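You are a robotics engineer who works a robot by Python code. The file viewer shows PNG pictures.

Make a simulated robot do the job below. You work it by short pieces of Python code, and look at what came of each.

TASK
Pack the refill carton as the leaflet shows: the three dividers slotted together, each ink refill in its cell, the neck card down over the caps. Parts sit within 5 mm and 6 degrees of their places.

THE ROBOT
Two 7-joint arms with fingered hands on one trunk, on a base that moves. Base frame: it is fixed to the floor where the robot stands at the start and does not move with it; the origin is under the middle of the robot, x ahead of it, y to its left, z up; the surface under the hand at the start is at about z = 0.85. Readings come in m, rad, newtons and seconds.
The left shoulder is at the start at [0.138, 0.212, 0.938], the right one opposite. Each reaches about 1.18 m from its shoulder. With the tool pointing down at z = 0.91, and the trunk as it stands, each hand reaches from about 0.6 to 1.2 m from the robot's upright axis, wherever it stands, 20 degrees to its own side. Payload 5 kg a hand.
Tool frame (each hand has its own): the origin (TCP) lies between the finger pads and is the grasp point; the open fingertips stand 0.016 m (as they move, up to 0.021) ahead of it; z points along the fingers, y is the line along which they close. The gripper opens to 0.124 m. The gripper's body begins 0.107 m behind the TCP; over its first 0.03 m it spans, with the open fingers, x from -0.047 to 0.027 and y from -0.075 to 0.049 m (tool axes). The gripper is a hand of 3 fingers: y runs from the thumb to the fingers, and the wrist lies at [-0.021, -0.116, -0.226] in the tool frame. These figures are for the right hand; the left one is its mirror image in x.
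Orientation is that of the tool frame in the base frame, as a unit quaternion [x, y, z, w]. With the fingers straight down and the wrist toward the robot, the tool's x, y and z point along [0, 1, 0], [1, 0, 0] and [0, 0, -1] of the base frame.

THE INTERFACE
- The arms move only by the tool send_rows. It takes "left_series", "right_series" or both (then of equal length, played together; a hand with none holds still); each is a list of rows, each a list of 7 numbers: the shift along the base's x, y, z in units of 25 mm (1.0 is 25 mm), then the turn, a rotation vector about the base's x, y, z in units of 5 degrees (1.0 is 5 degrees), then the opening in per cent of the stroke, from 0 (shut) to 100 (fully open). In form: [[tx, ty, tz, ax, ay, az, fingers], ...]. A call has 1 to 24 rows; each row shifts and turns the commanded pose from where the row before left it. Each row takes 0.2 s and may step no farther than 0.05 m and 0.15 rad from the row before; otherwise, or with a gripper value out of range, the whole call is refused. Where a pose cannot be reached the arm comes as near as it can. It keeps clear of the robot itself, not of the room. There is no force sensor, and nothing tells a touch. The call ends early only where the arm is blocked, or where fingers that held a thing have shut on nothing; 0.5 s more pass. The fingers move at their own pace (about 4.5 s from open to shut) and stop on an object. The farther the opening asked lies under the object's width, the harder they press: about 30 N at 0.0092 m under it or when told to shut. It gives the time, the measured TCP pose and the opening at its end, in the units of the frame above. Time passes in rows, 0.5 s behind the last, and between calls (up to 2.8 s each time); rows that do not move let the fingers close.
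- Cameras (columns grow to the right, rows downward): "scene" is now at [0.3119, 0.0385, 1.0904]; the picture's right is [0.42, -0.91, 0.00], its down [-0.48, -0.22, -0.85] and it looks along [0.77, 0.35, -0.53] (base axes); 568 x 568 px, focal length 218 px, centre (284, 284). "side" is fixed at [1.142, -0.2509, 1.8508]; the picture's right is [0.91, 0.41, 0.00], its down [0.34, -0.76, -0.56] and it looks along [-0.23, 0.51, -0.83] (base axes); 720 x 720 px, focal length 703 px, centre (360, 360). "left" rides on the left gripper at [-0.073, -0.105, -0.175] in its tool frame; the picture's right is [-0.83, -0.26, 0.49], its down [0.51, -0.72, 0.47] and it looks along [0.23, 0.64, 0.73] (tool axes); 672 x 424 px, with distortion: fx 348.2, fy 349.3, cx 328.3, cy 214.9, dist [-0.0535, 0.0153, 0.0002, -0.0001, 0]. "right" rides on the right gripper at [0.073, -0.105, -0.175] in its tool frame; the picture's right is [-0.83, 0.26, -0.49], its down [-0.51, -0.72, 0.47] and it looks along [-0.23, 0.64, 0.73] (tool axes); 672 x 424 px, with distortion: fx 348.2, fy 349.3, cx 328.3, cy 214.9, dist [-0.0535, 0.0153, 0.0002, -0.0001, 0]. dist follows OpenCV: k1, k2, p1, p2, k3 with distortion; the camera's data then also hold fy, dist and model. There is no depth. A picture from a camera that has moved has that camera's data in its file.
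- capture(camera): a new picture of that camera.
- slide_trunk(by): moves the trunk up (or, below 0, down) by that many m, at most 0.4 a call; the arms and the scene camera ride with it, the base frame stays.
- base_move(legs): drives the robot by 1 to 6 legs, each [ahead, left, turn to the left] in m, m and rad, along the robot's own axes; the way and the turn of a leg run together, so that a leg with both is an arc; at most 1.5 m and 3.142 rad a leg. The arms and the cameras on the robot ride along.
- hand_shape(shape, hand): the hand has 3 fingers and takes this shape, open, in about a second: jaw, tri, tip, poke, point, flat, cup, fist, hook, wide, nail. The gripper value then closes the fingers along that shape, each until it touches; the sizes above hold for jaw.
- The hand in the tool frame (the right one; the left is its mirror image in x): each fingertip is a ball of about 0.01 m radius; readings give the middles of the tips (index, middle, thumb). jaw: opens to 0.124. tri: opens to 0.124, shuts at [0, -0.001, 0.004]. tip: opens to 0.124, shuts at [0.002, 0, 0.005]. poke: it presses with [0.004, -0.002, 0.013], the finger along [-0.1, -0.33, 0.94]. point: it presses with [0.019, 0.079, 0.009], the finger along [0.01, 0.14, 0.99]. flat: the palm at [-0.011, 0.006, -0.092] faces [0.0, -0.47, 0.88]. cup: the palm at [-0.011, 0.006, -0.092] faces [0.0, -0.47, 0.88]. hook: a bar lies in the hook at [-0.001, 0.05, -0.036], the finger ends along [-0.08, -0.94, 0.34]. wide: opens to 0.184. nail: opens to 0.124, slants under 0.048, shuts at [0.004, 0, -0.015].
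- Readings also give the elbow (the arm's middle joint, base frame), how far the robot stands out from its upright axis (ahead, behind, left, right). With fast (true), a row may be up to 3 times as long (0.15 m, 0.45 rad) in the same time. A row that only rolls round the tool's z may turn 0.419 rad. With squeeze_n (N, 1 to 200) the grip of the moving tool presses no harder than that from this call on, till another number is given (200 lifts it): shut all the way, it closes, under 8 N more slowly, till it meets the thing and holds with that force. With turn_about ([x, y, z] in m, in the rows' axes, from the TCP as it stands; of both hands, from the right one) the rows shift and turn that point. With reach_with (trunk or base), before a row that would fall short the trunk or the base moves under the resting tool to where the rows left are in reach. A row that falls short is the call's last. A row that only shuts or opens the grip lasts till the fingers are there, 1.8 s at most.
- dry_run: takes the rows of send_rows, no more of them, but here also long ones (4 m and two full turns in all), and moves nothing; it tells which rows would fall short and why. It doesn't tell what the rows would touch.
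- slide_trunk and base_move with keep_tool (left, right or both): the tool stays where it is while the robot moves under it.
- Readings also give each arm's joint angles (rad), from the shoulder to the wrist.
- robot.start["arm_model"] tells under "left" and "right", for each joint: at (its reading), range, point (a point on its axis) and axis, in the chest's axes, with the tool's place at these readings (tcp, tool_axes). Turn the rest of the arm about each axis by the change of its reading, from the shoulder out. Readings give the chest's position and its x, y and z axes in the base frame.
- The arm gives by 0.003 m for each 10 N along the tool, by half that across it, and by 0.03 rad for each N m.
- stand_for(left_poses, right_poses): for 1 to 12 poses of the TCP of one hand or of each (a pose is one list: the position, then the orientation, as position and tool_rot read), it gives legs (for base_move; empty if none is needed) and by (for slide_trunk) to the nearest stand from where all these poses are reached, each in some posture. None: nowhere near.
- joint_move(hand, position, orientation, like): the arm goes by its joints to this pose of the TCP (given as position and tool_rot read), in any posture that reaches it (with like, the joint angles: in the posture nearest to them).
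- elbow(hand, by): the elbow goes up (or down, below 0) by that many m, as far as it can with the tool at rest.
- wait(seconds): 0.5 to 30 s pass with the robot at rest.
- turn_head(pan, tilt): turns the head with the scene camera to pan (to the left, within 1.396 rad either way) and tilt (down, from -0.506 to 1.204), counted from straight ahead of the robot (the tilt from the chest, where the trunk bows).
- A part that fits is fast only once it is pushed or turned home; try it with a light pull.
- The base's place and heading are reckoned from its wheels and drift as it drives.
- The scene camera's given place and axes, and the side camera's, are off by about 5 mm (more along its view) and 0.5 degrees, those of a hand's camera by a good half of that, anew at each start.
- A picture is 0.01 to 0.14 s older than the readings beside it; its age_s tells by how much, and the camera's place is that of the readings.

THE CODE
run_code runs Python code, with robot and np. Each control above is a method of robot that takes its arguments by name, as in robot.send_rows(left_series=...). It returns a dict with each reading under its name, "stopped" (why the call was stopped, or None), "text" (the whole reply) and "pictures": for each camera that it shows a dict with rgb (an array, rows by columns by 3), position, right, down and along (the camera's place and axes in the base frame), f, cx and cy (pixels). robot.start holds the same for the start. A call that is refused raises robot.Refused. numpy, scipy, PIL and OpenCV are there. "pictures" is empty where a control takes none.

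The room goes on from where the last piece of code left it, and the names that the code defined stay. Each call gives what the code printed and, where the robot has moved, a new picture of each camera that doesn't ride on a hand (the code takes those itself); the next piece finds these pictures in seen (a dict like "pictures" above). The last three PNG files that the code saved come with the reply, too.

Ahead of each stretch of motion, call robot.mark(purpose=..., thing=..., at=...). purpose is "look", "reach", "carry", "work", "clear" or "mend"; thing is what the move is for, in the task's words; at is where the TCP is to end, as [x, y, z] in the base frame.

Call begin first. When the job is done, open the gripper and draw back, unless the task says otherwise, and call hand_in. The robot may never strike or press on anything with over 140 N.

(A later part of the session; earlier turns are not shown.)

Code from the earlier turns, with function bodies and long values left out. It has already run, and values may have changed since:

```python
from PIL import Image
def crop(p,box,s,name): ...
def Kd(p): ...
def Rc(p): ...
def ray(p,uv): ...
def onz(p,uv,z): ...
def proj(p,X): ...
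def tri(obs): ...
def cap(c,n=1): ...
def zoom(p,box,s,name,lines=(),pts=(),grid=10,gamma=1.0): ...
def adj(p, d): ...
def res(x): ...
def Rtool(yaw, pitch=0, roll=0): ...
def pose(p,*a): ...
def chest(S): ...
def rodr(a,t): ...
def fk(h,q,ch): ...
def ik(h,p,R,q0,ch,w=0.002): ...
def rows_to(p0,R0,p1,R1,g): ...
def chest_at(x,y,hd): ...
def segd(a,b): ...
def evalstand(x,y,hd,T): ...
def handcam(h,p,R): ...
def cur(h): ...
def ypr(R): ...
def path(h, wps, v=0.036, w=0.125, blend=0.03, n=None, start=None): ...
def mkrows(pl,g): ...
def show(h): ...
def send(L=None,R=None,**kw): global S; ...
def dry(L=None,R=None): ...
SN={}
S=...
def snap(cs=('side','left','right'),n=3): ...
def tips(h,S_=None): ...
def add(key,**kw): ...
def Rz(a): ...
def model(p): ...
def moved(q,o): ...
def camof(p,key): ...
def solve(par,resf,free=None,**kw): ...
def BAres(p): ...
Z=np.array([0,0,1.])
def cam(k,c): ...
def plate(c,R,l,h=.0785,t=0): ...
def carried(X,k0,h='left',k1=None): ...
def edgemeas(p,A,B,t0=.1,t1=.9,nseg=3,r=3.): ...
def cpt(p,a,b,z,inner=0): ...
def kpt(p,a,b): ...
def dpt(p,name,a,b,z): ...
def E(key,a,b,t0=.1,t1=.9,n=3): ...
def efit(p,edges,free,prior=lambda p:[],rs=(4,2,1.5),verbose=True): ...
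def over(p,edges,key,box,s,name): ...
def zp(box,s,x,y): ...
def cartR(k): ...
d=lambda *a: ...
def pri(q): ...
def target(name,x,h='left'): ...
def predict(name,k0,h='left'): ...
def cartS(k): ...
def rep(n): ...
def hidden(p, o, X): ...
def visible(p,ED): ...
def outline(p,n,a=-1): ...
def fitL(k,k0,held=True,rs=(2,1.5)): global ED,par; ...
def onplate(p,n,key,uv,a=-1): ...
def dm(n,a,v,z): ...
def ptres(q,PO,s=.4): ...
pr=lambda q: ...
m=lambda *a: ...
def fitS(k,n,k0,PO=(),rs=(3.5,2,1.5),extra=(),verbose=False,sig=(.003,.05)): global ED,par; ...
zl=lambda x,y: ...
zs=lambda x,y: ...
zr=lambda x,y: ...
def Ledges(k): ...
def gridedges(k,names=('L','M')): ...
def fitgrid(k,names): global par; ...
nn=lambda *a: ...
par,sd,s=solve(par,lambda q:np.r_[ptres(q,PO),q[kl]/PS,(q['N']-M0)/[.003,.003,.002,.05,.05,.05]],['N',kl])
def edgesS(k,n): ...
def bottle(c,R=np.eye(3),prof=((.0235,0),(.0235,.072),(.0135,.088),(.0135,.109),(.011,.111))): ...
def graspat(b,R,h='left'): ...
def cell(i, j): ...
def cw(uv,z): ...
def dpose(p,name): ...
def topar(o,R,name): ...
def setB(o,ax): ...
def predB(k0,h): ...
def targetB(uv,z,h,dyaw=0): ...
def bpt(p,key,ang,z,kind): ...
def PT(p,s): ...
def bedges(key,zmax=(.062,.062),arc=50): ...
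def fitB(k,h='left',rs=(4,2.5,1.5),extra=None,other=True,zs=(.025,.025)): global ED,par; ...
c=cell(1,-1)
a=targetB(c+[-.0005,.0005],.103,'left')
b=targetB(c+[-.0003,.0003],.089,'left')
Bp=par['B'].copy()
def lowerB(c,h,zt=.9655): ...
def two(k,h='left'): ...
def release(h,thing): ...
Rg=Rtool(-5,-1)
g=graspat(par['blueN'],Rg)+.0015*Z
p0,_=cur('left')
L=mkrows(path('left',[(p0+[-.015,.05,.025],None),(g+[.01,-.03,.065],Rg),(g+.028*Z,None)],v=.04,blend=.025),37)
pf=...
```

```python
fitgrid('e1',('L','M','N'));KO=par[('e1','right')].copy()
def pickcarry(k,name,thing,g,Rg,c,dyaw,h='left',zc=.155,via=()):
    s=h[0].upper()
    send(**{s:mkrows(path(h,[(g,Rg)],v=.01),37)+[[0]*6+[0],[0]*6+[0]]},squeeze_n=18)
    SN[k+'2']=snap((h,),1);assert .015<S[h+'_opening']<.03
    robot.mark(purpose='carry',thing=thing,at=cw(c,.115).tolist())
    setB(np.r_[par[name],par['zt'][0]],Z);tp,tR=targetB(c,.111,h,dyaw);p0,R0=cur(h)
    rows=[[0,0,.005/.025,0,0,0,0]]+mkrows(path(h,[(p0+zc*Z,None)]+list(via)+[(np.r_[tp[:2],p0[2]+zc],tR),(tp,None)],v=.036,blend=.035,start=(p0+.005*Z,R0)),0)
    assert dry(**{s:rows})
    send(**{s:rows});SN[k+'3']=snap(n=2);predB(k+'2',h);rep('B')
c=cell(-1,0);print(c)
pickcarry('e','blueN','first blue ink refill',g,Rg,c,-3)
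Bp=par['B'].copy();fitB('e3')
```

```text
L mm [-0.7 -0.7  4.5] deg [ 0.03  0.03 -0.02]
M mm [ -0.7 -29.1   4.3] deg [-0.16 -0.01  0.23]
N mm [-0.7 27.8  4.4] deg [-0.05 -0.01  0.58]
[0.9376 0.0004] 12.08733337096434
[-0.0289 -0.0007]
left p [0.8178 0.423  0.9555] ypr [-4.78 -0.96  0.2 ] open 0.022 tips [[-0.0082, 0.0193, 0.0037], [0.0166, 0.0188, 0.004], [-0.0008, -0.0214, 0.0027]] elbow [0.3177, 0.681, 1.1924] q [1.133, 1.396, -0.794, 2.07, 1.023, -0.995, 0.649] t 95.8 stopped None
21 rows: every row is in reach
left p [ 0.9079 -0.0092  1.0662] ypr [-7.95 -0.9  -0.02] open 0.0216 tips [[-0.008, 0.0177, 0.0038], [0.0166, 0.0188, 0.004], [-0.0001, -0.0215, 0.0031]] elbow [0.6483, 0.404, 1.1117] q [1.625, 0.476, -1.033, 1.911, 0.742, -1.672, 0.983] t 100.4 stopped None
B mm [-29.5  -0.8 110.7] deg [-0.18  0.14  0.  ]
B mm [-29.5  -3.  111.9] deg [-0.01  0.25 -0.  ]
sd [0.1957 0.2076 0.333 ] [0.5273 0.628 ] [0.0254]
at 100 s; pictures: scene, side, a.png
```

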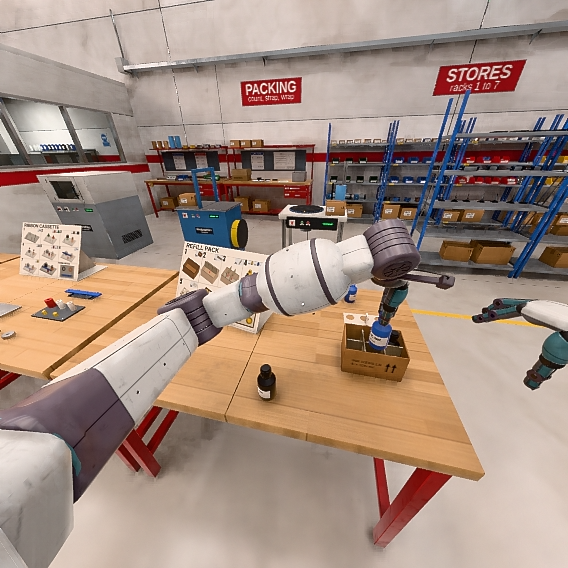

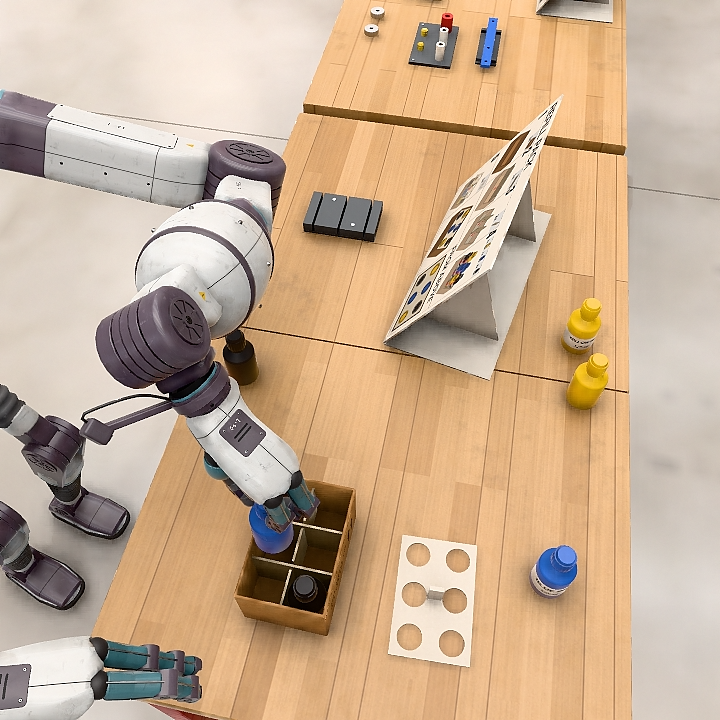

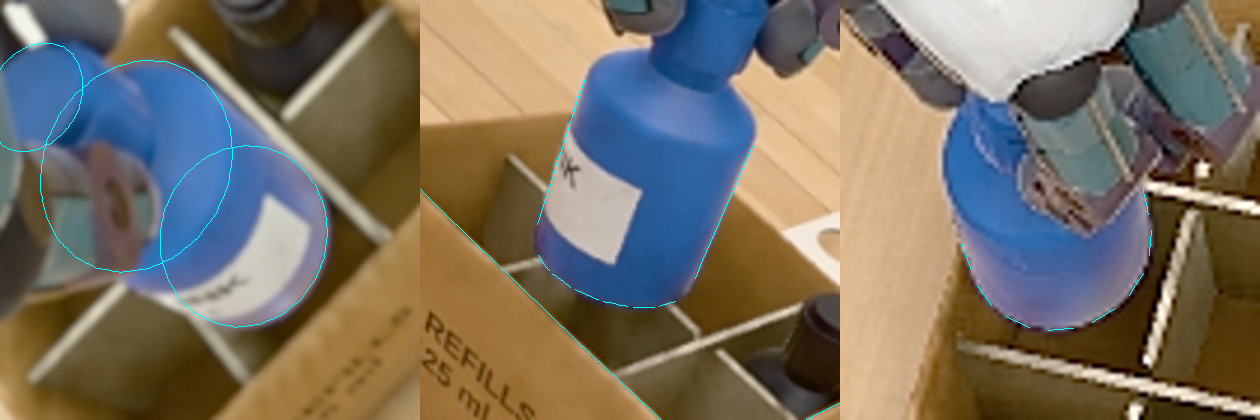

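```python
def insert(k,c,h='left',zt=.965,**kw):
    s=h[0].upper();inw=-np.array([np.sign(c[0]),np.sign(c[1])*(abs(c[1])>.02)])
    par['B'][3:]=(par['B'][3:]+Bp[3:])/2
    a=targetB(c+.0005*inw,.104,h);b=targetB(c+.0002*inw,.090,h)
    send(**{s:mkrows(path(h,[a,b],v=.006,blend=.002),0)})
    SN[k+'4']=snap(n=2);predB(k+'3',h);rep('B');B1=par['B'].copy();fitB(k+'4',h,**kw)
    assert np.abs(par['B'][:2]-c).max()<.003 and abs(par['B'][2]-.09)<.004
    par['B'][3:]=B1[3:]
    lowerB(c,h,zt);SN[k+'5']=snap(('left','right'),n=1);two(k+'5',h)
insert('e',c,zt=.964)
```

```text
left p [ 0.9071 -0.0097  1.0423] ypr [-8.03 -0.89 -0.02] open 0.0216 tips [[-0.008, 0.0177, 0.0038], [0.0166, 0.0188, 0.004], [-0.0001, -0.0215, 0.0031]] elbow [0.64, 0.4093, 1.0993] q [1.593, 0.485, -1.045, 1.916, 0.716, -1.648, 0.984] t 101.8 stopped None
B mm [-30.4  -3.3  88. ] deg [-0.1  0.2  0. ]
B mm [-30.2  -1.8  82.2] deg [ 0.1  0.1 -0. ]
sd [0.2412 0.2532 0.5144] [0.5808 0.6558] [0.0255]
Traceback (most recent call last):
  File "code55", line 11, in <module>
    insert('e',c,zt=.964)
    ~~~~~~^^^^^^^^^^^^^^^
  File "code55", line 8, in insert
    assert np.abs(par['B'][:2]-c).max()<.003 and abs(par['B'][2]-.09)<.004
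           ^^^^^^^^^^^^^^^^^^^^^^^^^^^^^^^^^^^^^^^^^^^^^^^^^^^^^^^^^^^^^^^
AssertionError
at 102 s; pictures: scene, side, a.png
```

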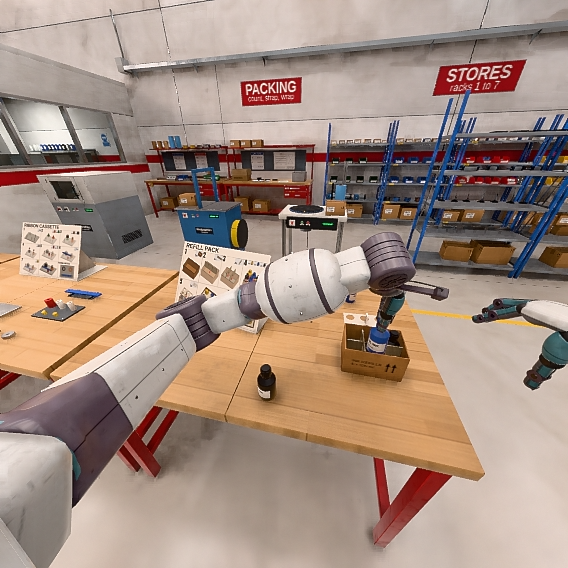

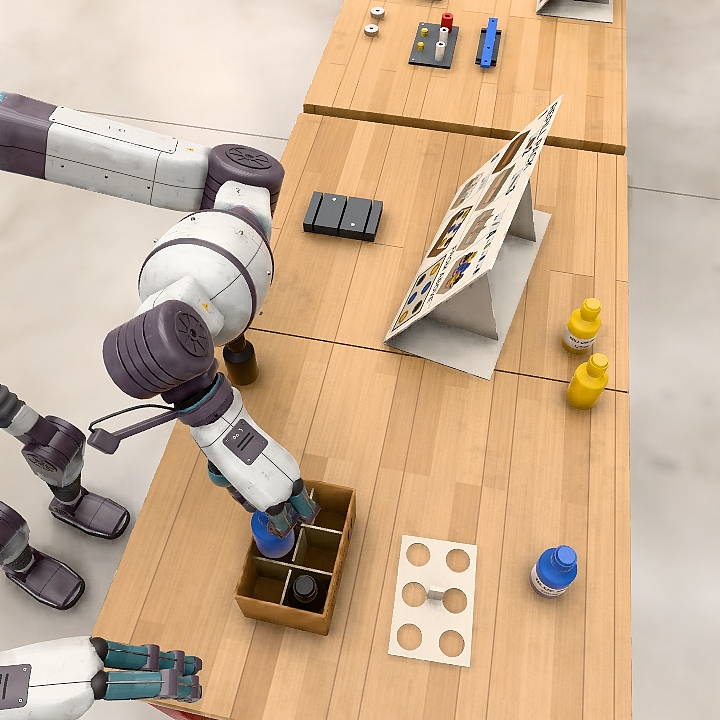

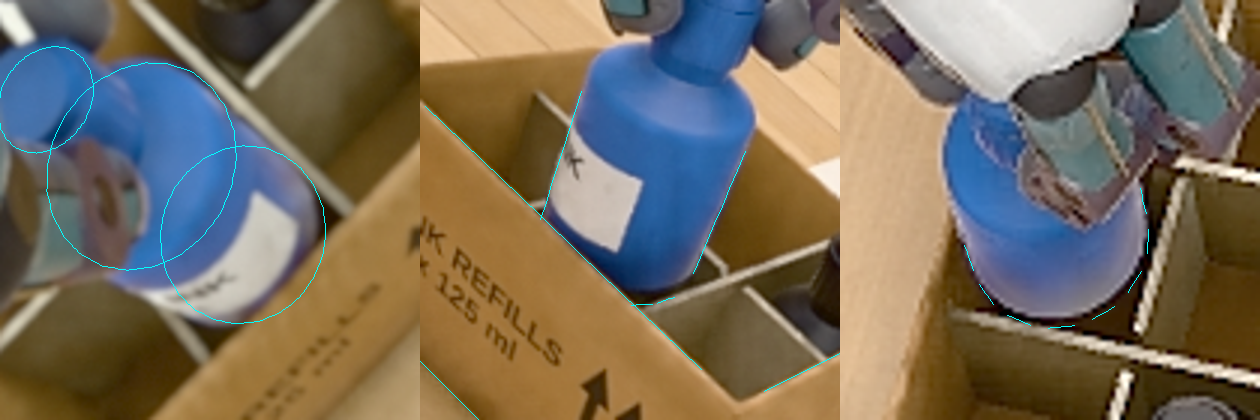

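```python
_bedges=bedges
def bedges(key,zmax=(.062,.062),arc=50):
    o=_bedges(key,zmax,arc)
    if key[1]!='side' and par['B'][2]<.1: o=[(e[0],e[1],e[2],.2,1,3) for e in o[:2]]
    return o
par['B']=np.r_[-.0297,-.002,.089,np.radians([-.1,.2,0])];B1=par['B'].copy()
fitB('e4',rs=(2.5,1.5))
assert np.abs(par['B'][:2]-c).max()<.003 and abs(par['B'][2]-.09)<.004
par['B'][3:]=B1[3:]
lowerB(c,'left',.964);SN['e5']=snap(('left','right'),n=1);two('e5')
```

```text
B mm [-30.3  -1.7  89.7] deg [ 0.03  0.51 -0.  ]
sd [0.2436 0.3108 1.0034] [0.6053 0.6582] [0.0255]
left p [ 0.9077 -0.007   0.9665] ypr [-8.03 -1.37  0.18] open 0.0218 tips [[-0.008, 0.0177, 0.0038], [0.0166, 0.0188, 0.004], [-0.0001, -0.0215, 0.0031]] elbow [0.6205, 0.4185, 1.0681] q [1.504, 0.508, -1.11, 1.908, 0.62, -1.545, 1.005] t 104.0 stopped None
at 104 s; pictures: scene, side, a.png, b.png
```

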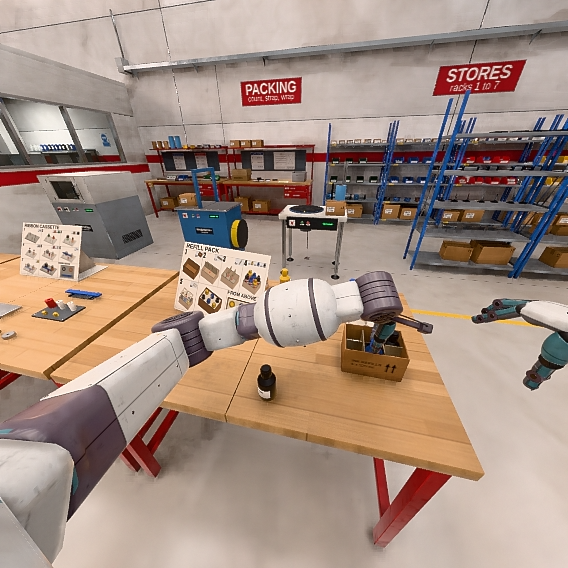

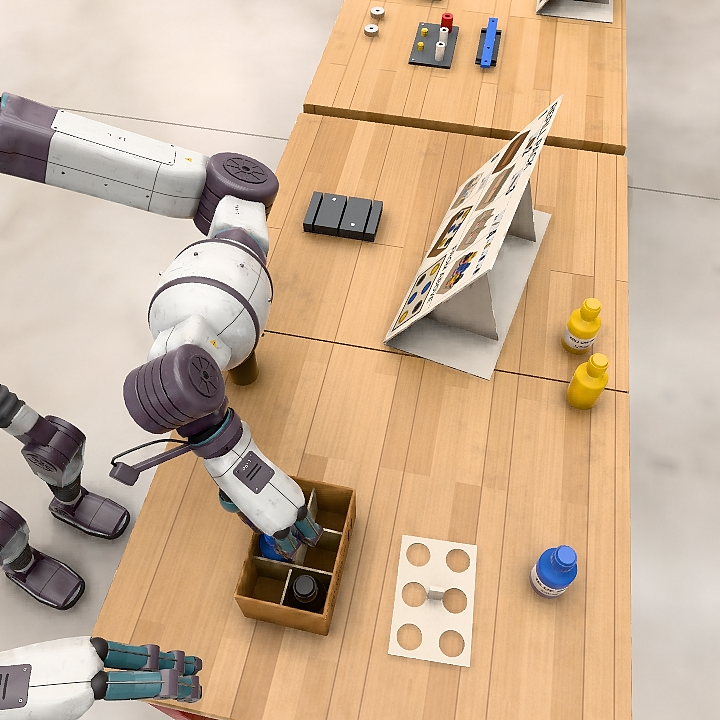

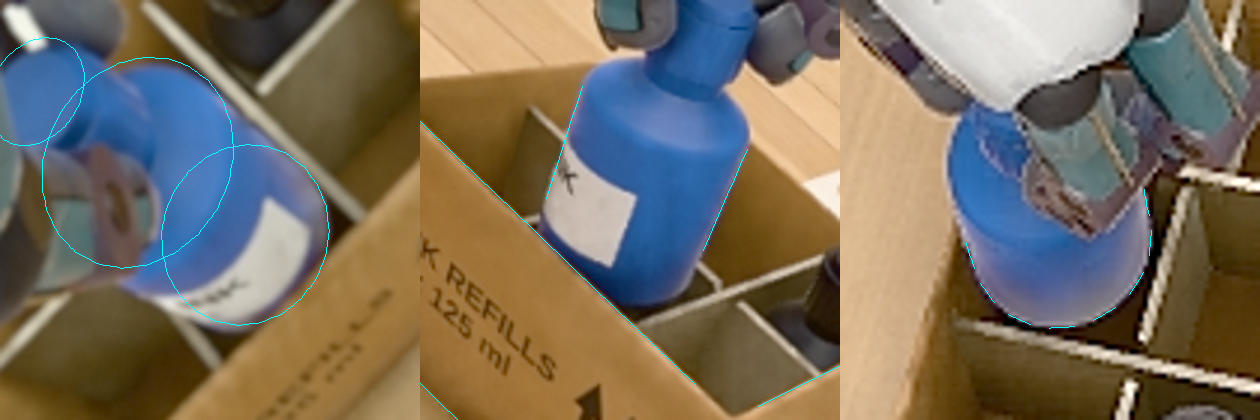

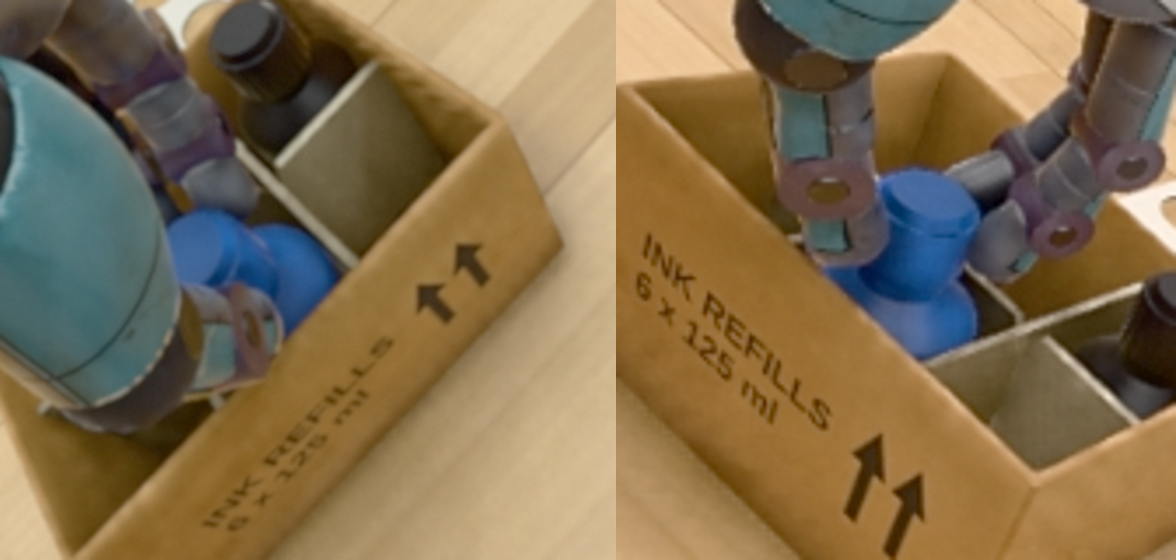

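```python
release('left','first blue ink refill')
Rg=Rtool(-30,-1);g=graspat(par['blackA'],Rg)+.0015*Z
robot.mark(purpose='reach',thing='second black ink refill',at=g.tolist())
p0,_=cur('left')
L=mkrows(path('left',[(p0+[-.03,.035,.025],None),(g+[.02,-.025,.06],Rg),(g+.028*Z,None)],v=.038,blend=.025),37)
if dry(L):
    send(L);cap('side',4);SN['f1']=snap(n=2)
    zoom(cam('f1','left'),(230,200,480,424),2.5,'a.png',lines=bottle(np.r_[par['blackA'],.8497],prof=pf),pts=list(tips('left')),grid=20)
    fitgrid('f1',('L','M','N'));KO=par[('f1','right')].copy()
    zoom(cam('f1','right'),(10,100,290,320),3,'b.png',lines=bottle(cw(c,.0043),prof=pf[2:]),grid=20)
```

```text
left p [ 0.9074 -0.0059  0.9966] ypr [-8.03 -1.37  0.18] open 0.0458 tips [[-0.008, 0.032, 0.0052], [0.0145, 0.0323, 0.0035], [-0.0005, -0.0347, 0.0047]] elbow [0.6264, 0.4174, 1.0769] q [1.534, 0.503, -1.082, 1.918, 0.653, -1.585, 0.995] t 106.1 stopped None
12 rows: every row is in reach
left p [0.694  0.244  0.9828] ypr [-29.49  -0.88   0.15] open 0.0459 tips [[-0.008, 0.032, 0.0052], [0.0149, 0.0333, 0.0044], [-0.0005, -0.0347, 0.0047]] elbow [0.3333, 0.6774, 1.1867] q [1.218, 1.363, -0.871, 2.433, 1.07, -1.052, 0.569] t 109.0 stopped None
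L mm [-0.4 -0.1  4.5] deg [ 0.05  0.05 -0.11]
M mm [ -0.5 -28.5   4.3] deg [ 0.03 -0.    0.27]
N mm [-0.4 28.4  4.4] deg [-0.05 -0.01 -1.  ]
[0.9373 0.0006] 12.047676814844806
at 109 s; pictures: scene, side, a.png, b.png
```

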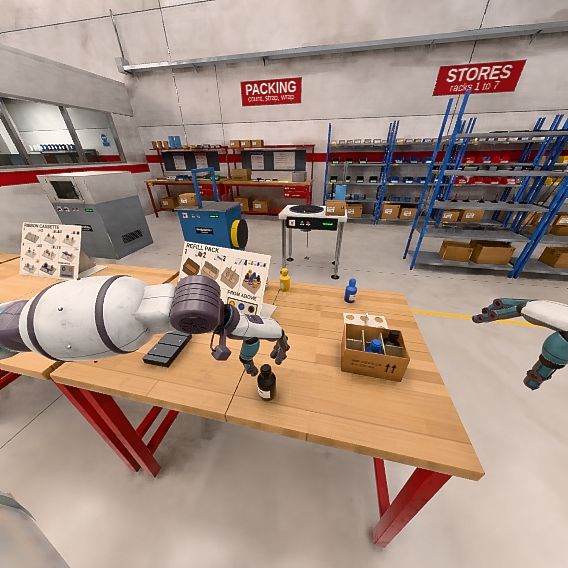

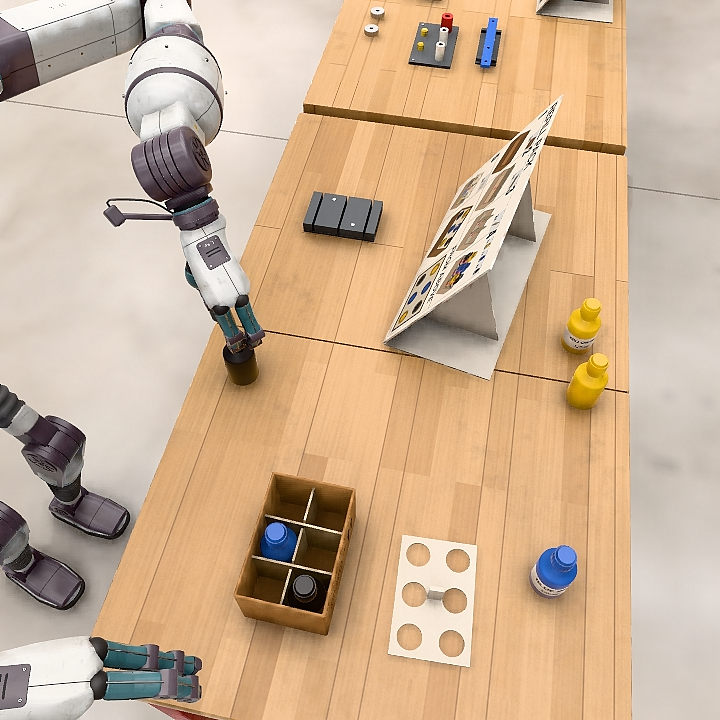

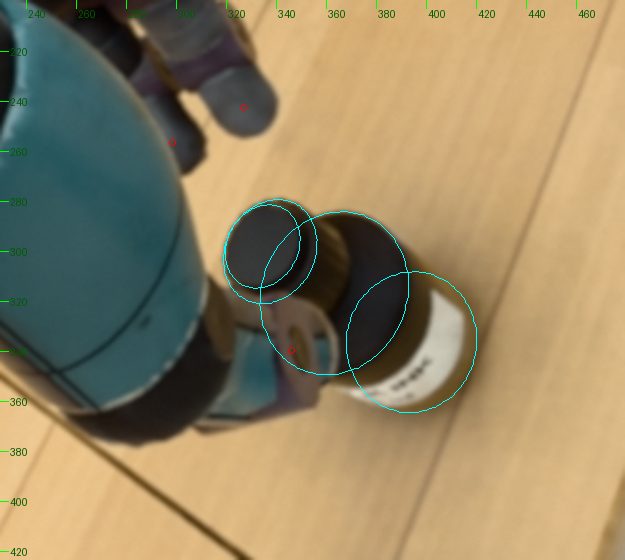

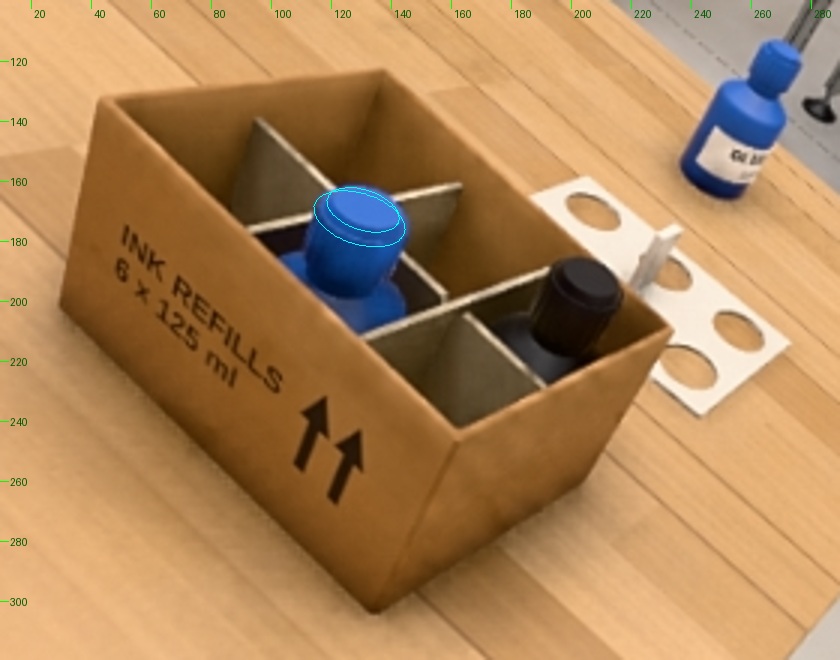

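```python
c=cell(-1,1);print(c)
pickcarry('f','blackA','second black ink refill',g,Rg,c,20,zc=.15)
Bp=par['B'].copy();fitB('f3')
```

```text
[-0.0288  0.057 ]
left p [0.6968 0.248  0.9558] ypr [-30.1   -0.88   0.15] open 0.0218 tips [[-0.0083, 0.0209, 0.0046], [0.0158, 0.0185, 0.0047], [-0.0004, -0.0213, 0.0034]] elbow [0.3341, 0.6753, 1.181] q [1.171, 1.361, -0.895, 2.41, 1.019, -1.002, 0.555] t 112.2 stopped None
16 rows: every row is in reach
left p [0.8966 0.0478 1.0667] ypr [-10.55  -1.06   0.02] open 0.0205 tips [[-0.0081, 0.0204, 0.0046], [0.0146, 0.0186, 0.0046], [-0.0004, -0.0213, 0.0034]] elbow [0.6148, 0.4672, 1.1261] q [1.627, 0.621, -1.035, 1.984, 0.827, -1.592, 0.93] t 115.9 stopped None
B mm [-28.   54.5 110.9] deg [-0.19 -0.11  0.  ]
B mm [-28.4  56.9 112.4] deg [ 0.74  0.97 -0.  ]
sd [0.2041 0.2416 0.3592] [0.5779 0.5914] [0.0251]
at 116 s; pictures: scene, side, a.png
```

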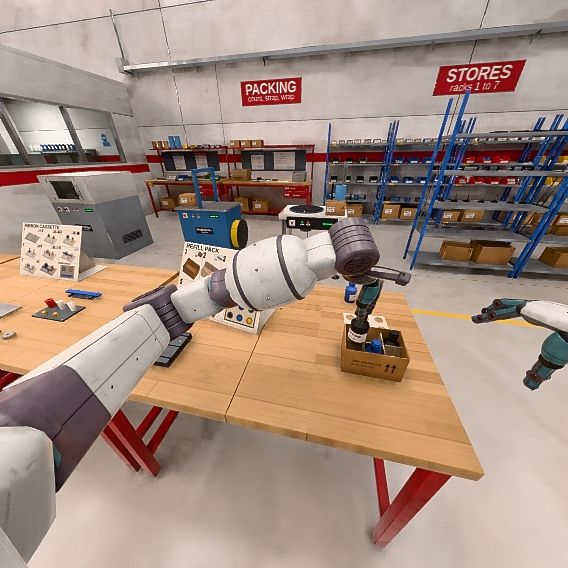

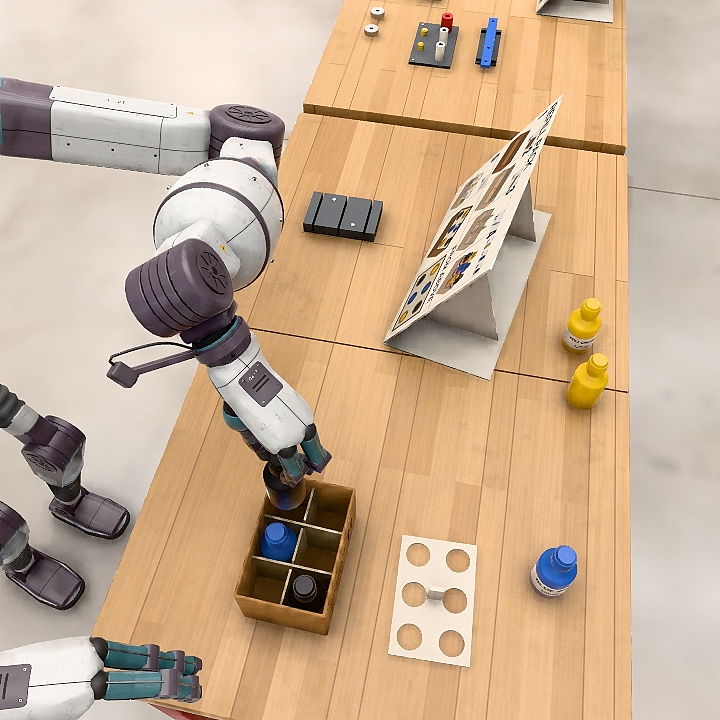

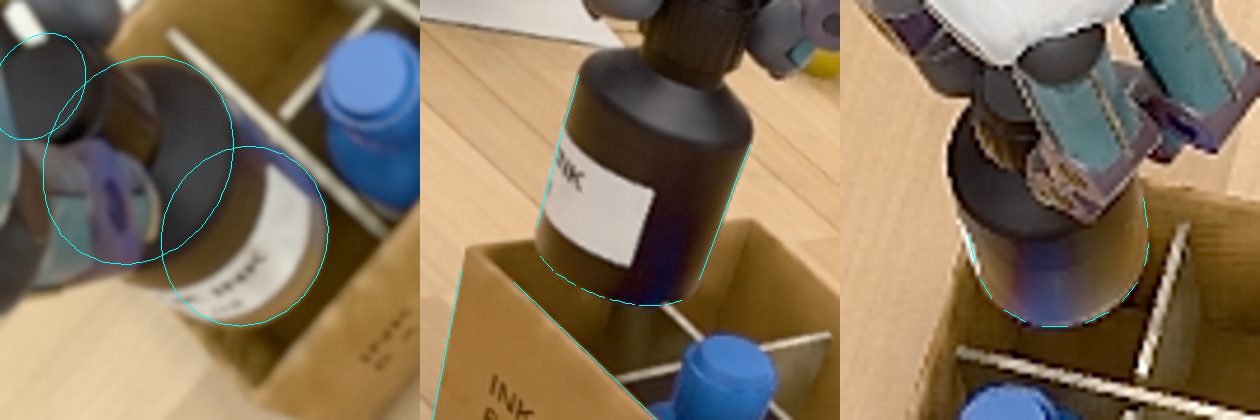

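```python
insert('f',c,zt=.9645,rs=(3,1.5))
```

```text
left p [0.8957 0.049  1.0439] ypr [-10.3   -1.45   0.13] open 0.0205 tips [[-0.0081, 0.0204, 0.0046], [0.0146, 0.0186, 0.0046], [-0.0004, -0.0213, 0.0034]] elbow [0.6048, 0.4685, 1.113] q [1.59, 0.632, -1.045, 1.993, 0.789, -1.566, 0.941] t 117.3 stopped None
B mm [-28.3  58.2  89.6] deg [0.23 0.02 0.  ]
B mm [-29.   58.2  88.6] deg [1.2  0.69 0.  ]
sd [0.2566 0.3579 0.9906] [0.6741 0.6496] [0.0252]
left p [0.8966 0.0477 0.9646] ypr [-10.29  -1.58  -0.43] open 0.0206 tips [[-0.0081, 0.0204, 0.0046], [0.0146, 0.0186, 0.0046], [-0.0004, -0.0213, 0.0034]] elbow [0.5885, 0.4786, 1.0794] q [1.499, 0.649, -1.108, 1.981, 0.689, -1.454, 0.963] t 119.7 stopped None
at 120 s; pictures: scene, side, a.png, b.png
```

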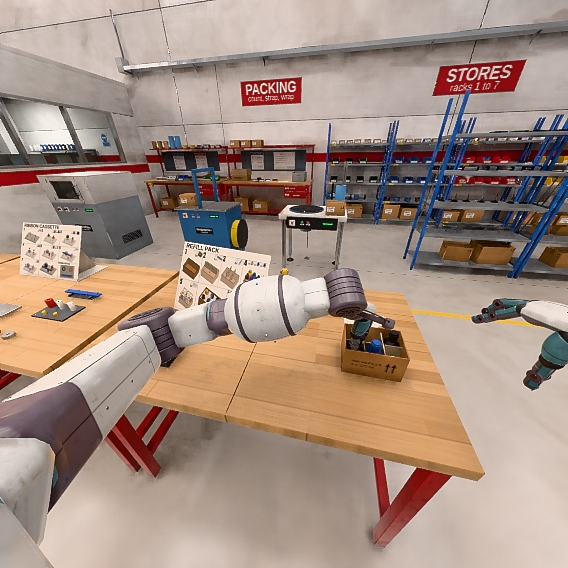

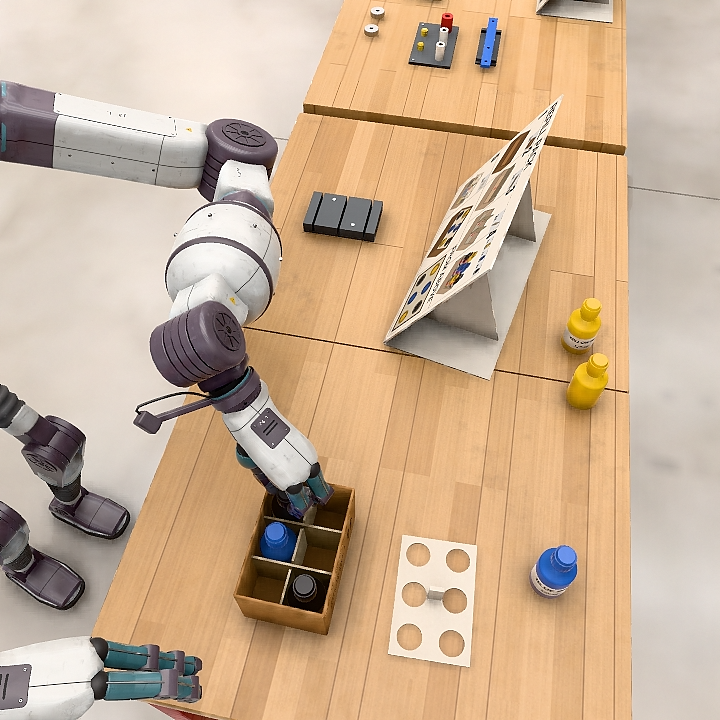

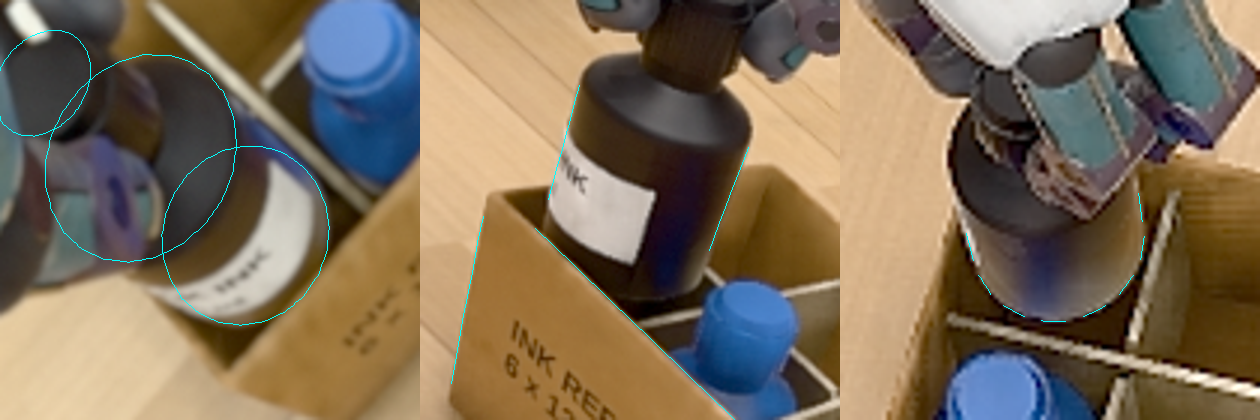

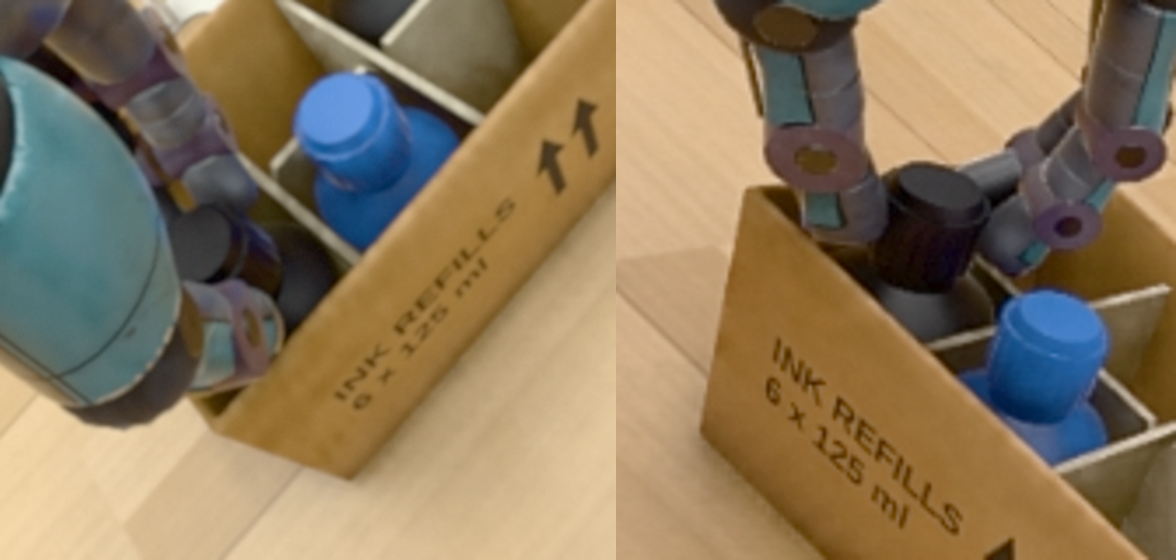

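```python
def capsules(h,q,ch):
    t,R,P=fk(h,q,ch);s=1 if h=='right' else -1;f=lambda x,y,z:t+R@[s*x,y,z]
    a,b=P[4],P[5]
    return [(P[1],P[3],.065),(P[3],a,.06),(a+.25*(b-a),a+.45*(b-a),.085),(a,b,.055),(b,f(0,.04,-.09),.04),(f(0,.04,-.09),f(0,.075,0),.035),(f(0,-.04,-.1),f(0,-.072,0),.025),(b,f(.073,-.105,-.175),.03)]
def pts_(cs): return np.concatenate([np.c_[np.linspace(a,b,12),np.full(12,r)] for a,b,r in cs])
def clear(A,B): return (np.linalg.norm(A[:,None,:3]-B[None,:,:3],axis=2)-A[:,None,3]-B[None,:,3]).min()
LEAF=pts_([(np.array([1.042,.41,1.113]),np.array([1.028,.83,1.113]),.003),(np.array([1.042,.41,1.113]),np.array([.887,.406,.85]),.003),(np.array([1.042,.41,1.113]),np.array([1.035,.55,1.113]),.003)])
qL=np.array([1.3,1.2,-.85,2.2,1.1,-.9,.4]);qR=np.array(S['right_joint angles'])
RT=[('yelF',(1.19,.5445,.955),75),('yelFup',(1.19,.5445,1.1),75),('yelN',(1.227,.442,.955),60),('blueF',(1.262,.1255,.955),30),('FL',(.953,.062,.965),35),('NR',(.921,-.061,.965),35),('NRup',(.921,-.061,1.1),35),('card',(1.126,.036,.885),106),('cardin',(.937,0,.97),102)]
def ev(st,op,oy):
    ch=chest_at(*st);ql,e=ik('left',np.array(op),Rtool(oy,-20),qL,ch);A=pts_(capsules('left',ql,ch));print(st,op,oy,'L',ql.round(2),round(e,4),'leaf %.3f'%clear(A,LEAF))
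    for n,p,y in RT:
        q,e=ik('right',np.array(p),Rtool(y),qR,ch);B=pts_(capsules('right',q,ch));print('   ',n,q.round(2),round(e,4),'elb',fk('right',q,ch)[2][3].round(2),'LR %.3f leaf %.3f'%(clear(A,B),clear(B,LEAF)))
    c=handcam('left',op,Rtool(oy,-20));print('   cam',c['position'],proj(c,[cpt(par,a,b,1) for a in(-1,1) for b in (-1,1)]+[cw([0,0],.2)]).round().tolist())
ev((.27,.2,30),(.79,.35,1.08),-33);ev((.26,.25,30),(.78,.36,1.08),-35);ev((.27,.2,38),(.78,.32,1.08),-30)
```

```text
(0.27, 0.2, 30) (0.79, 0.35, 1.08) -33 L [ 1.49  0.58 -1.06  2.34  0.92 -1.12  0.51] 0.0 leaf 0.151
    yelF [ 1.74  0.51 -1.18  1.01  1.47 -1.05 -0.4 ] 0.0001 elb [0.9  0.08 1.16] LR 0.103 leaf 0.022
    yelFup [ 1.9   0.51 -1.16  1.02  1.5  -1.21 -0.34] 0.0001 elb [0.91 0.09 1.23] LR 0.153 leaf 0.105
    yelN [ 1.73  0.7  -1.23  1.17  1.38 -0.99 -0.12] 0.0001 elb [ 0.9  -0.01  1.16] LR 0.150 leaf 0.042
    blueF [ 1.63  1.19 -1.21  1.43  1.27 -0.92  0.28] 0.0 elb [ 0.82 -0.22  1.19] LR 0.271 leaf 0.256
    FL [ 1.53  1.75 -1.33  2.29  1.09 -0.79  0.67] 0.0 elb [ 0.64 -0.38  1.29] LR 0.189 leaf 0.269
    NR [ 1.54  2.02 -1.44  2.27  1.34 -0.59  0.31] 0.0 elb [ 0.52 -0.41  1.35] LR 0.281 leaf 0.389
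    NRup [ 1.73  2.07 -1.23  2.27  1.62 -0.92  0.18] 0.0 elb [ 0.49 -0.42  1.33] LR 0.281 leaf 0.392
    card [ 1.32  1.26 -0.97  1.33  2.04 -1.32 -1.43] 0.0001 elb [ 0.78 -0.26  1.17] LR 0.281 leaf 0.307
    cardin [ 1.68  1.73 -1.43  1.96  2.16 -1.09 -1.23] 0.0001 elb [ 0.64 -0.38  1.28] LR 0.211 leaf 0.298
   cam [0.617  0.376  1.2075] [[543.0, 75.0], [508.0, 153.0], [467.0, 95.0], [425.0, 163.0], [457.0, 55.0]]
(0.26, 0.25, 30) (0.78, 0.36, 1.08) -35 L [ 1.5   0.5  -1.09  2.34  0.88 -1.15  0.54] 0.0 leaf 0.156
    yelF [ 1.72  0.6  -1.17  1.07  1.5  -1.06 -0.43] 0.0001 elb [0.89 0.09 1.16] LR 0.110 leaf 0.022
    yelFup [ 1.88  0.6  -1.14  1.08  1.53 -1.22 -0.37] 0.0001 elb [0.9  0.1  1.22] LR 0.153 leaf 0.105
    yelN [ 1.71  0.77 -1.2   1.2   1.42 -0.99 -0.18] 0.0001 elb [0.89 0.01 1.16] LR 0.153 leaf 0.042
    blueF [ 1.61  1.23 -1.2   1.39  1.34 -0.9   0.17] 0.0 elb [ 0.8  -0.19  1.2 ] LR 0.253 leaf 0.256
    FL [ 1.53  1.84 -1.35  2.24  1.2  -0.71  0.51] 0.0 elb [ 0.59 -0.35  1.31] LR 0.196 leaf 0.269
    NR [ 1.59  2.07 -1.49  2.19  1.52 -0.57  0.07] 0.0 elb [ 0.49 -0.37  1.34] LR 0.253 leaf 0.389
    NRup [ 1.78  2.11 -1.29  2.19  1.71 -0.92  0.02] 0.0 elb [ 0.46 -0.37  1.32] LR 0.253 leaf 0.392
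    card [ 1.31  1.29 -0.97  1.25  2.08 -1.37 -1.52] 0.0001 elb [ 0.77 -0.22  1.17] LR 0.253 leaf 0.307
    cardin [ 1.74  1.77 -1.49  1.89  2.2  -1.16 -1.33] 0.0001 elb [ 0.61 -0.34  1.28] LR 0.221 leaf 0.298
   cam [0.608  0.3921 1.2075] [[527.0, 75.0], [496.0, 149.0], [455.0, 96.0], [417.0, 161.0], [445.0, 57.0]]
(0.27, 0.2, 38) (0.78, 0.32, 1.08) -30 L [ 1.52  0.37 -1.14  2.31  0.83 -1.19  0.57] 0.0 leaf 0.172
    yelF [ 1.7   0.73 -1.17  1.15  1.48 -1.02 -0.33] 0.0001 elb [0.92 0.07 1.16] LR 0.116 leaf 0.022
    yelFup [ 1.87  0.73 -1.14  1.16  1.51 -1.2  -0.28] 0.0001 elb [0.93 0.08 1.22] LR 0.143 leaf 0.105
    yelN [ 1.68  0.91 -1.21  1.28  1.39 -0.97 -0.07] 0.0 elb [ 0.92 -0.02  1.17] LR 0.152 leaf 0.042
    blueF [ 1.56  1.4  -1.21  1.5   1.32 -0.86  0.3 ] 0.0 elb [ 0.83 -0.22  1.22] LR 0.212 leaf 0.256
    FL [ 1.57  1.96 -1.44  2.32  1.1  -0.7   0.67] 0.0 elb [ 0.63 -0.37  1.33] LR 0.161 leaf 0.269
    NR [ 1.57  2.22 -1.55  2.29  1.4  -0.51  0.23] 0.0 elb [ 0.52 -0.39  1.37] LR 0.212 leaf 0.389
    NRup [ 1.8   2.27 -1.32  2.29  1.67 -0.9   0.1 ] 0.0 elb [ 0.48 -0.4   1.33] LR 0.212 leaf 0.392
    card [ 1.37  1.49 -1.2   1.39  2.25 -1.19 -1.53] 0.0001 elb [ 0.8  -0.26  1.23] LR 0.212 leaf 0.307
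    cardin [ 1.88  1.93 -1.63  1.99  2.16 -1.12 -1.26] 0.0001 elb [ 0.63 -0.37  1.28] LR 0.190 leaf 0.298
   cam [0.6058 0.337  1.2075] [[544.0, 83.0], [500.0, 167.0], [466.0, 101.0], [418.0, 172.0], [452.0, 64.0]]
at 120 s; pictures: none, as the robot has not moved
```

```python
RT[0]=('yelF',(1.19,.5445,.955),95);RT[1]=('yelFup',(1.19,.5445,1.1),95);RT[2]=('yelN',(1.227,.442,.955),80)
ev((.28,.24,35),(.79,.33,1.08),-35)
release('left','second black ink refill')
robot.mark(purpose='reach',thing='second blue ink refill',at=[1.262,.1255,.955])
p0,_=cur('left')
L=mkrows(path('left',[(p0+[-.01,.03,.04],None),((.79,.33,1.08),Rtool(-35,-20))],v=.036,n=13),37)
R=mkrows(path('right',[((1.13,-.03,1.06),Rtool(32,-1))],n=13),np.linspace(95,37,13))
if dry(L,R):
    send(L,R)
```

```text
(0.28, 0.24, 35) (0.79, 0.33, 1.08) -35 L [ 1.52  0.38 -1.14  2.32  0.86 -1.17  0.55] 0.0 leaf 0.164
    yelF [ 1.68  0.66 -1.07  1.04  1.65 -1.21 -0.81] 0.0001 elb [0.92 0.11 1.15] LR 0.094 leaf 0.054
    yelFup [ 1.85  0.66 -1.05  1.05  1.67 -1.37 -0.72] 0.0001 elb [0.93 0.11 1.21] LR 0.112 leaf 0.111
    yelN [ 1.64  0.85 -1.09  1.18  1.62 -1.1  -0.6 ] 0.0001 elb [0.91 0.01 1.15] LR 0.156 leaf 0.080
    blueF [ 1.56  1.39 -1.21  1.5   1.35 -0.85  0.25] 0.0 elb [ 0.82 -0.21  1.22] LR 0.212 leaf 0.256
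    FL [ 1.56  1.98 -1.43  2.31  1.16 -0.66  0.57] 0.0 elb [ 0.6  -0.35  1.33] LR 0.167 leaf 0.269
    NR [ 1.61  2.22 -1.57  2.25  1.51 -0.53  0.07] 0.0 elb [ 0.49 -0.36  1.36] LR 0.212 leaf 0.389
    NRup [ 1.83  2.27 -1.33  2.25  1.72 -0.92  0.  ] 0.0 elb [ 0.46 -0.37  1.32] LR 0.212 leaf 0.392
    card [ 1.35  1.47 -1.17  1.37  2.23 -1.23 -1.56] 0.0001 elb [ 0.79 -0.24  1.22] LR 0.212 leaf 0.307
    cardin [ 1.88  1.92 -1.62  1.97  2.18 -1.16 -1.31] 0.0001 elb [ 0.62 -0.35  1.28] LR 0.192 leaf 0.298
   cam [0.618  0.3621 1.2075] [[525.0, 86.0], [492.0, 165.0], [451.0, 106.0], [410.0, 175.0], [440.0, 68.0]]
left p [0.8966 0.0494 0.9961] ypr [-10.29  -1.67  -0.5 ] open 0.045 tips [[-0.009, 0.032, 0.0045], [0.0159, 0.0327, 0.0051], [0.0005, -0.0337, 0.0032]] elbow [0.595, 0.4768, 1.0917] q [1.532, 0.644, -1.08, 1.99, 0.728, -1.496, 0.953] t 121.9 stopped None
13 rows: every row is in reach
left p [0.7912 0.3307 1.0791] ypr [-34.92 -19.84   0.44] open 0.0454 tips [[-0.009, 0.032, 0.0045], [0.0159, 0.0327, 0.0051], [0.0005, -0.0337, 0.0032]] elbow [0.2757, 0.6915, 1.2543] q [1.279, 1.545, -0.848, 2.204, 1.478, -0.581, 0.075] t 125.0 stopped None
right p [ 1.131  -0.0299  1.0604] ypr [32.36 -1.13 -0.16] open 0.0463 tips [[0.0074, 0.0311, 0.0053], [-0.0151, 0.0325, 0.0056], [-0.0002, -0.0325, 0.0034]] elbow [0.6837, -0.3696, 1.2179] q [1.883, 0.412, -1.271, 1.152, 1.257, -1.089, 0.161] t 125.0 stopped None
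at 125 s; pictures: scene, side
```

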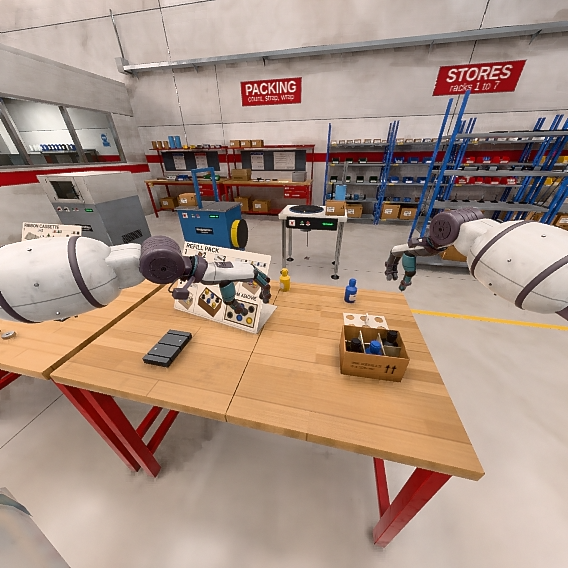

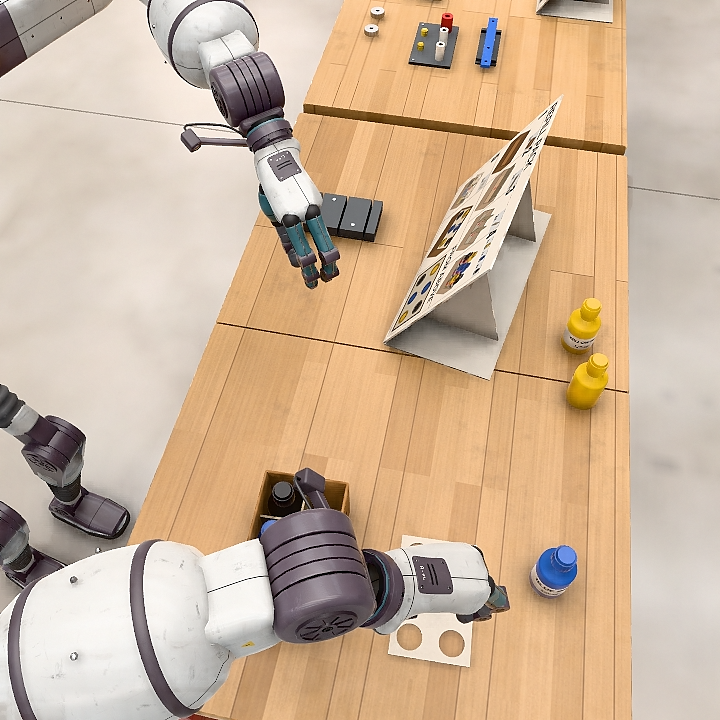

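```python
SN['g0']=snap(n=2)
x,y,hd=S['robot x, y, heading'];th=np.radians(35)-hd
dl=Rz(-hd)[:2,:2]@np.array([.28-x,.24-y]);Vm=np.array([[np.sin(th),-(1-np.cos(th))],[1-np.cos(th),np.sin(th)]])/th
leg=list(map(float,np.r_[np.linalg.solve(Vm,dl),th]));print(leg)
S=robot.base_move(legs=[leg],keep_tool='both');print(S['text'])
SN['g1']=snap(n=3)
Image.fromarray(np.vstack([np.hstack([SN[k][c_]['rgb'] for c_ in ['left','right']]) for k in ['g0','g1']])).save('a.png')
```

```text
[0.1821335901923859, 0.19674676945969563, 0.6058652381980153]
t: 130.9
left_position: [0.7878, 0.3226, 1.0801]
left_tool_rot: [0.873, 0.457, 0.081, 0.151]
left_opening: 0.0454
left_shape: jaw
left_fingertips: [[-0.009, 0.032, 0.0045], [0.0159, 0.0327, 0.0051], [0.0005, -0.0337, 0.0032]]
left_joint angles: [1.534, 0.38, -1.147, 2.313, 0.86, -1.175, 0.555]
left_elbow: [0.461, 0.8032, 1.0667]
right_position: [1.1264, -0.038, 1.0608]
right_tool_rot: [0.485, 0.874, 0.012, 0.005]
right_opening: 0.047
right_shape: jaw
right_fingertips: [[0.0086, 0.0334, 0.0047], [-0.0151, 0.0325, 0.0056], [0.0003, -0.0343, 0.0031]]
right_joint angles: [1.644, 1.847, -1.253, 1.819, 1.627, -0.84, 0.051]
right_elbow: [0.647, -0.3373, 1.3041]
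trunk travel left (down, up): [-0.454, 0.11]
robot x, y, heading: [0.2764, 0.2362, 0.611]
stands out: [0.62, 0.26, 0.447, 0.797]
chest position: [0.316, 0.2614, 1.2693]
chest axes: [[0.7416, 0.5173, -0.4272], [-0.572, 0.8202, 0.0002], [0.3506, 0.2442, 0.9041]]
head pan, tilt: [0.428, 0.553]
at 131 s; pictures: scene, side, a.png
```

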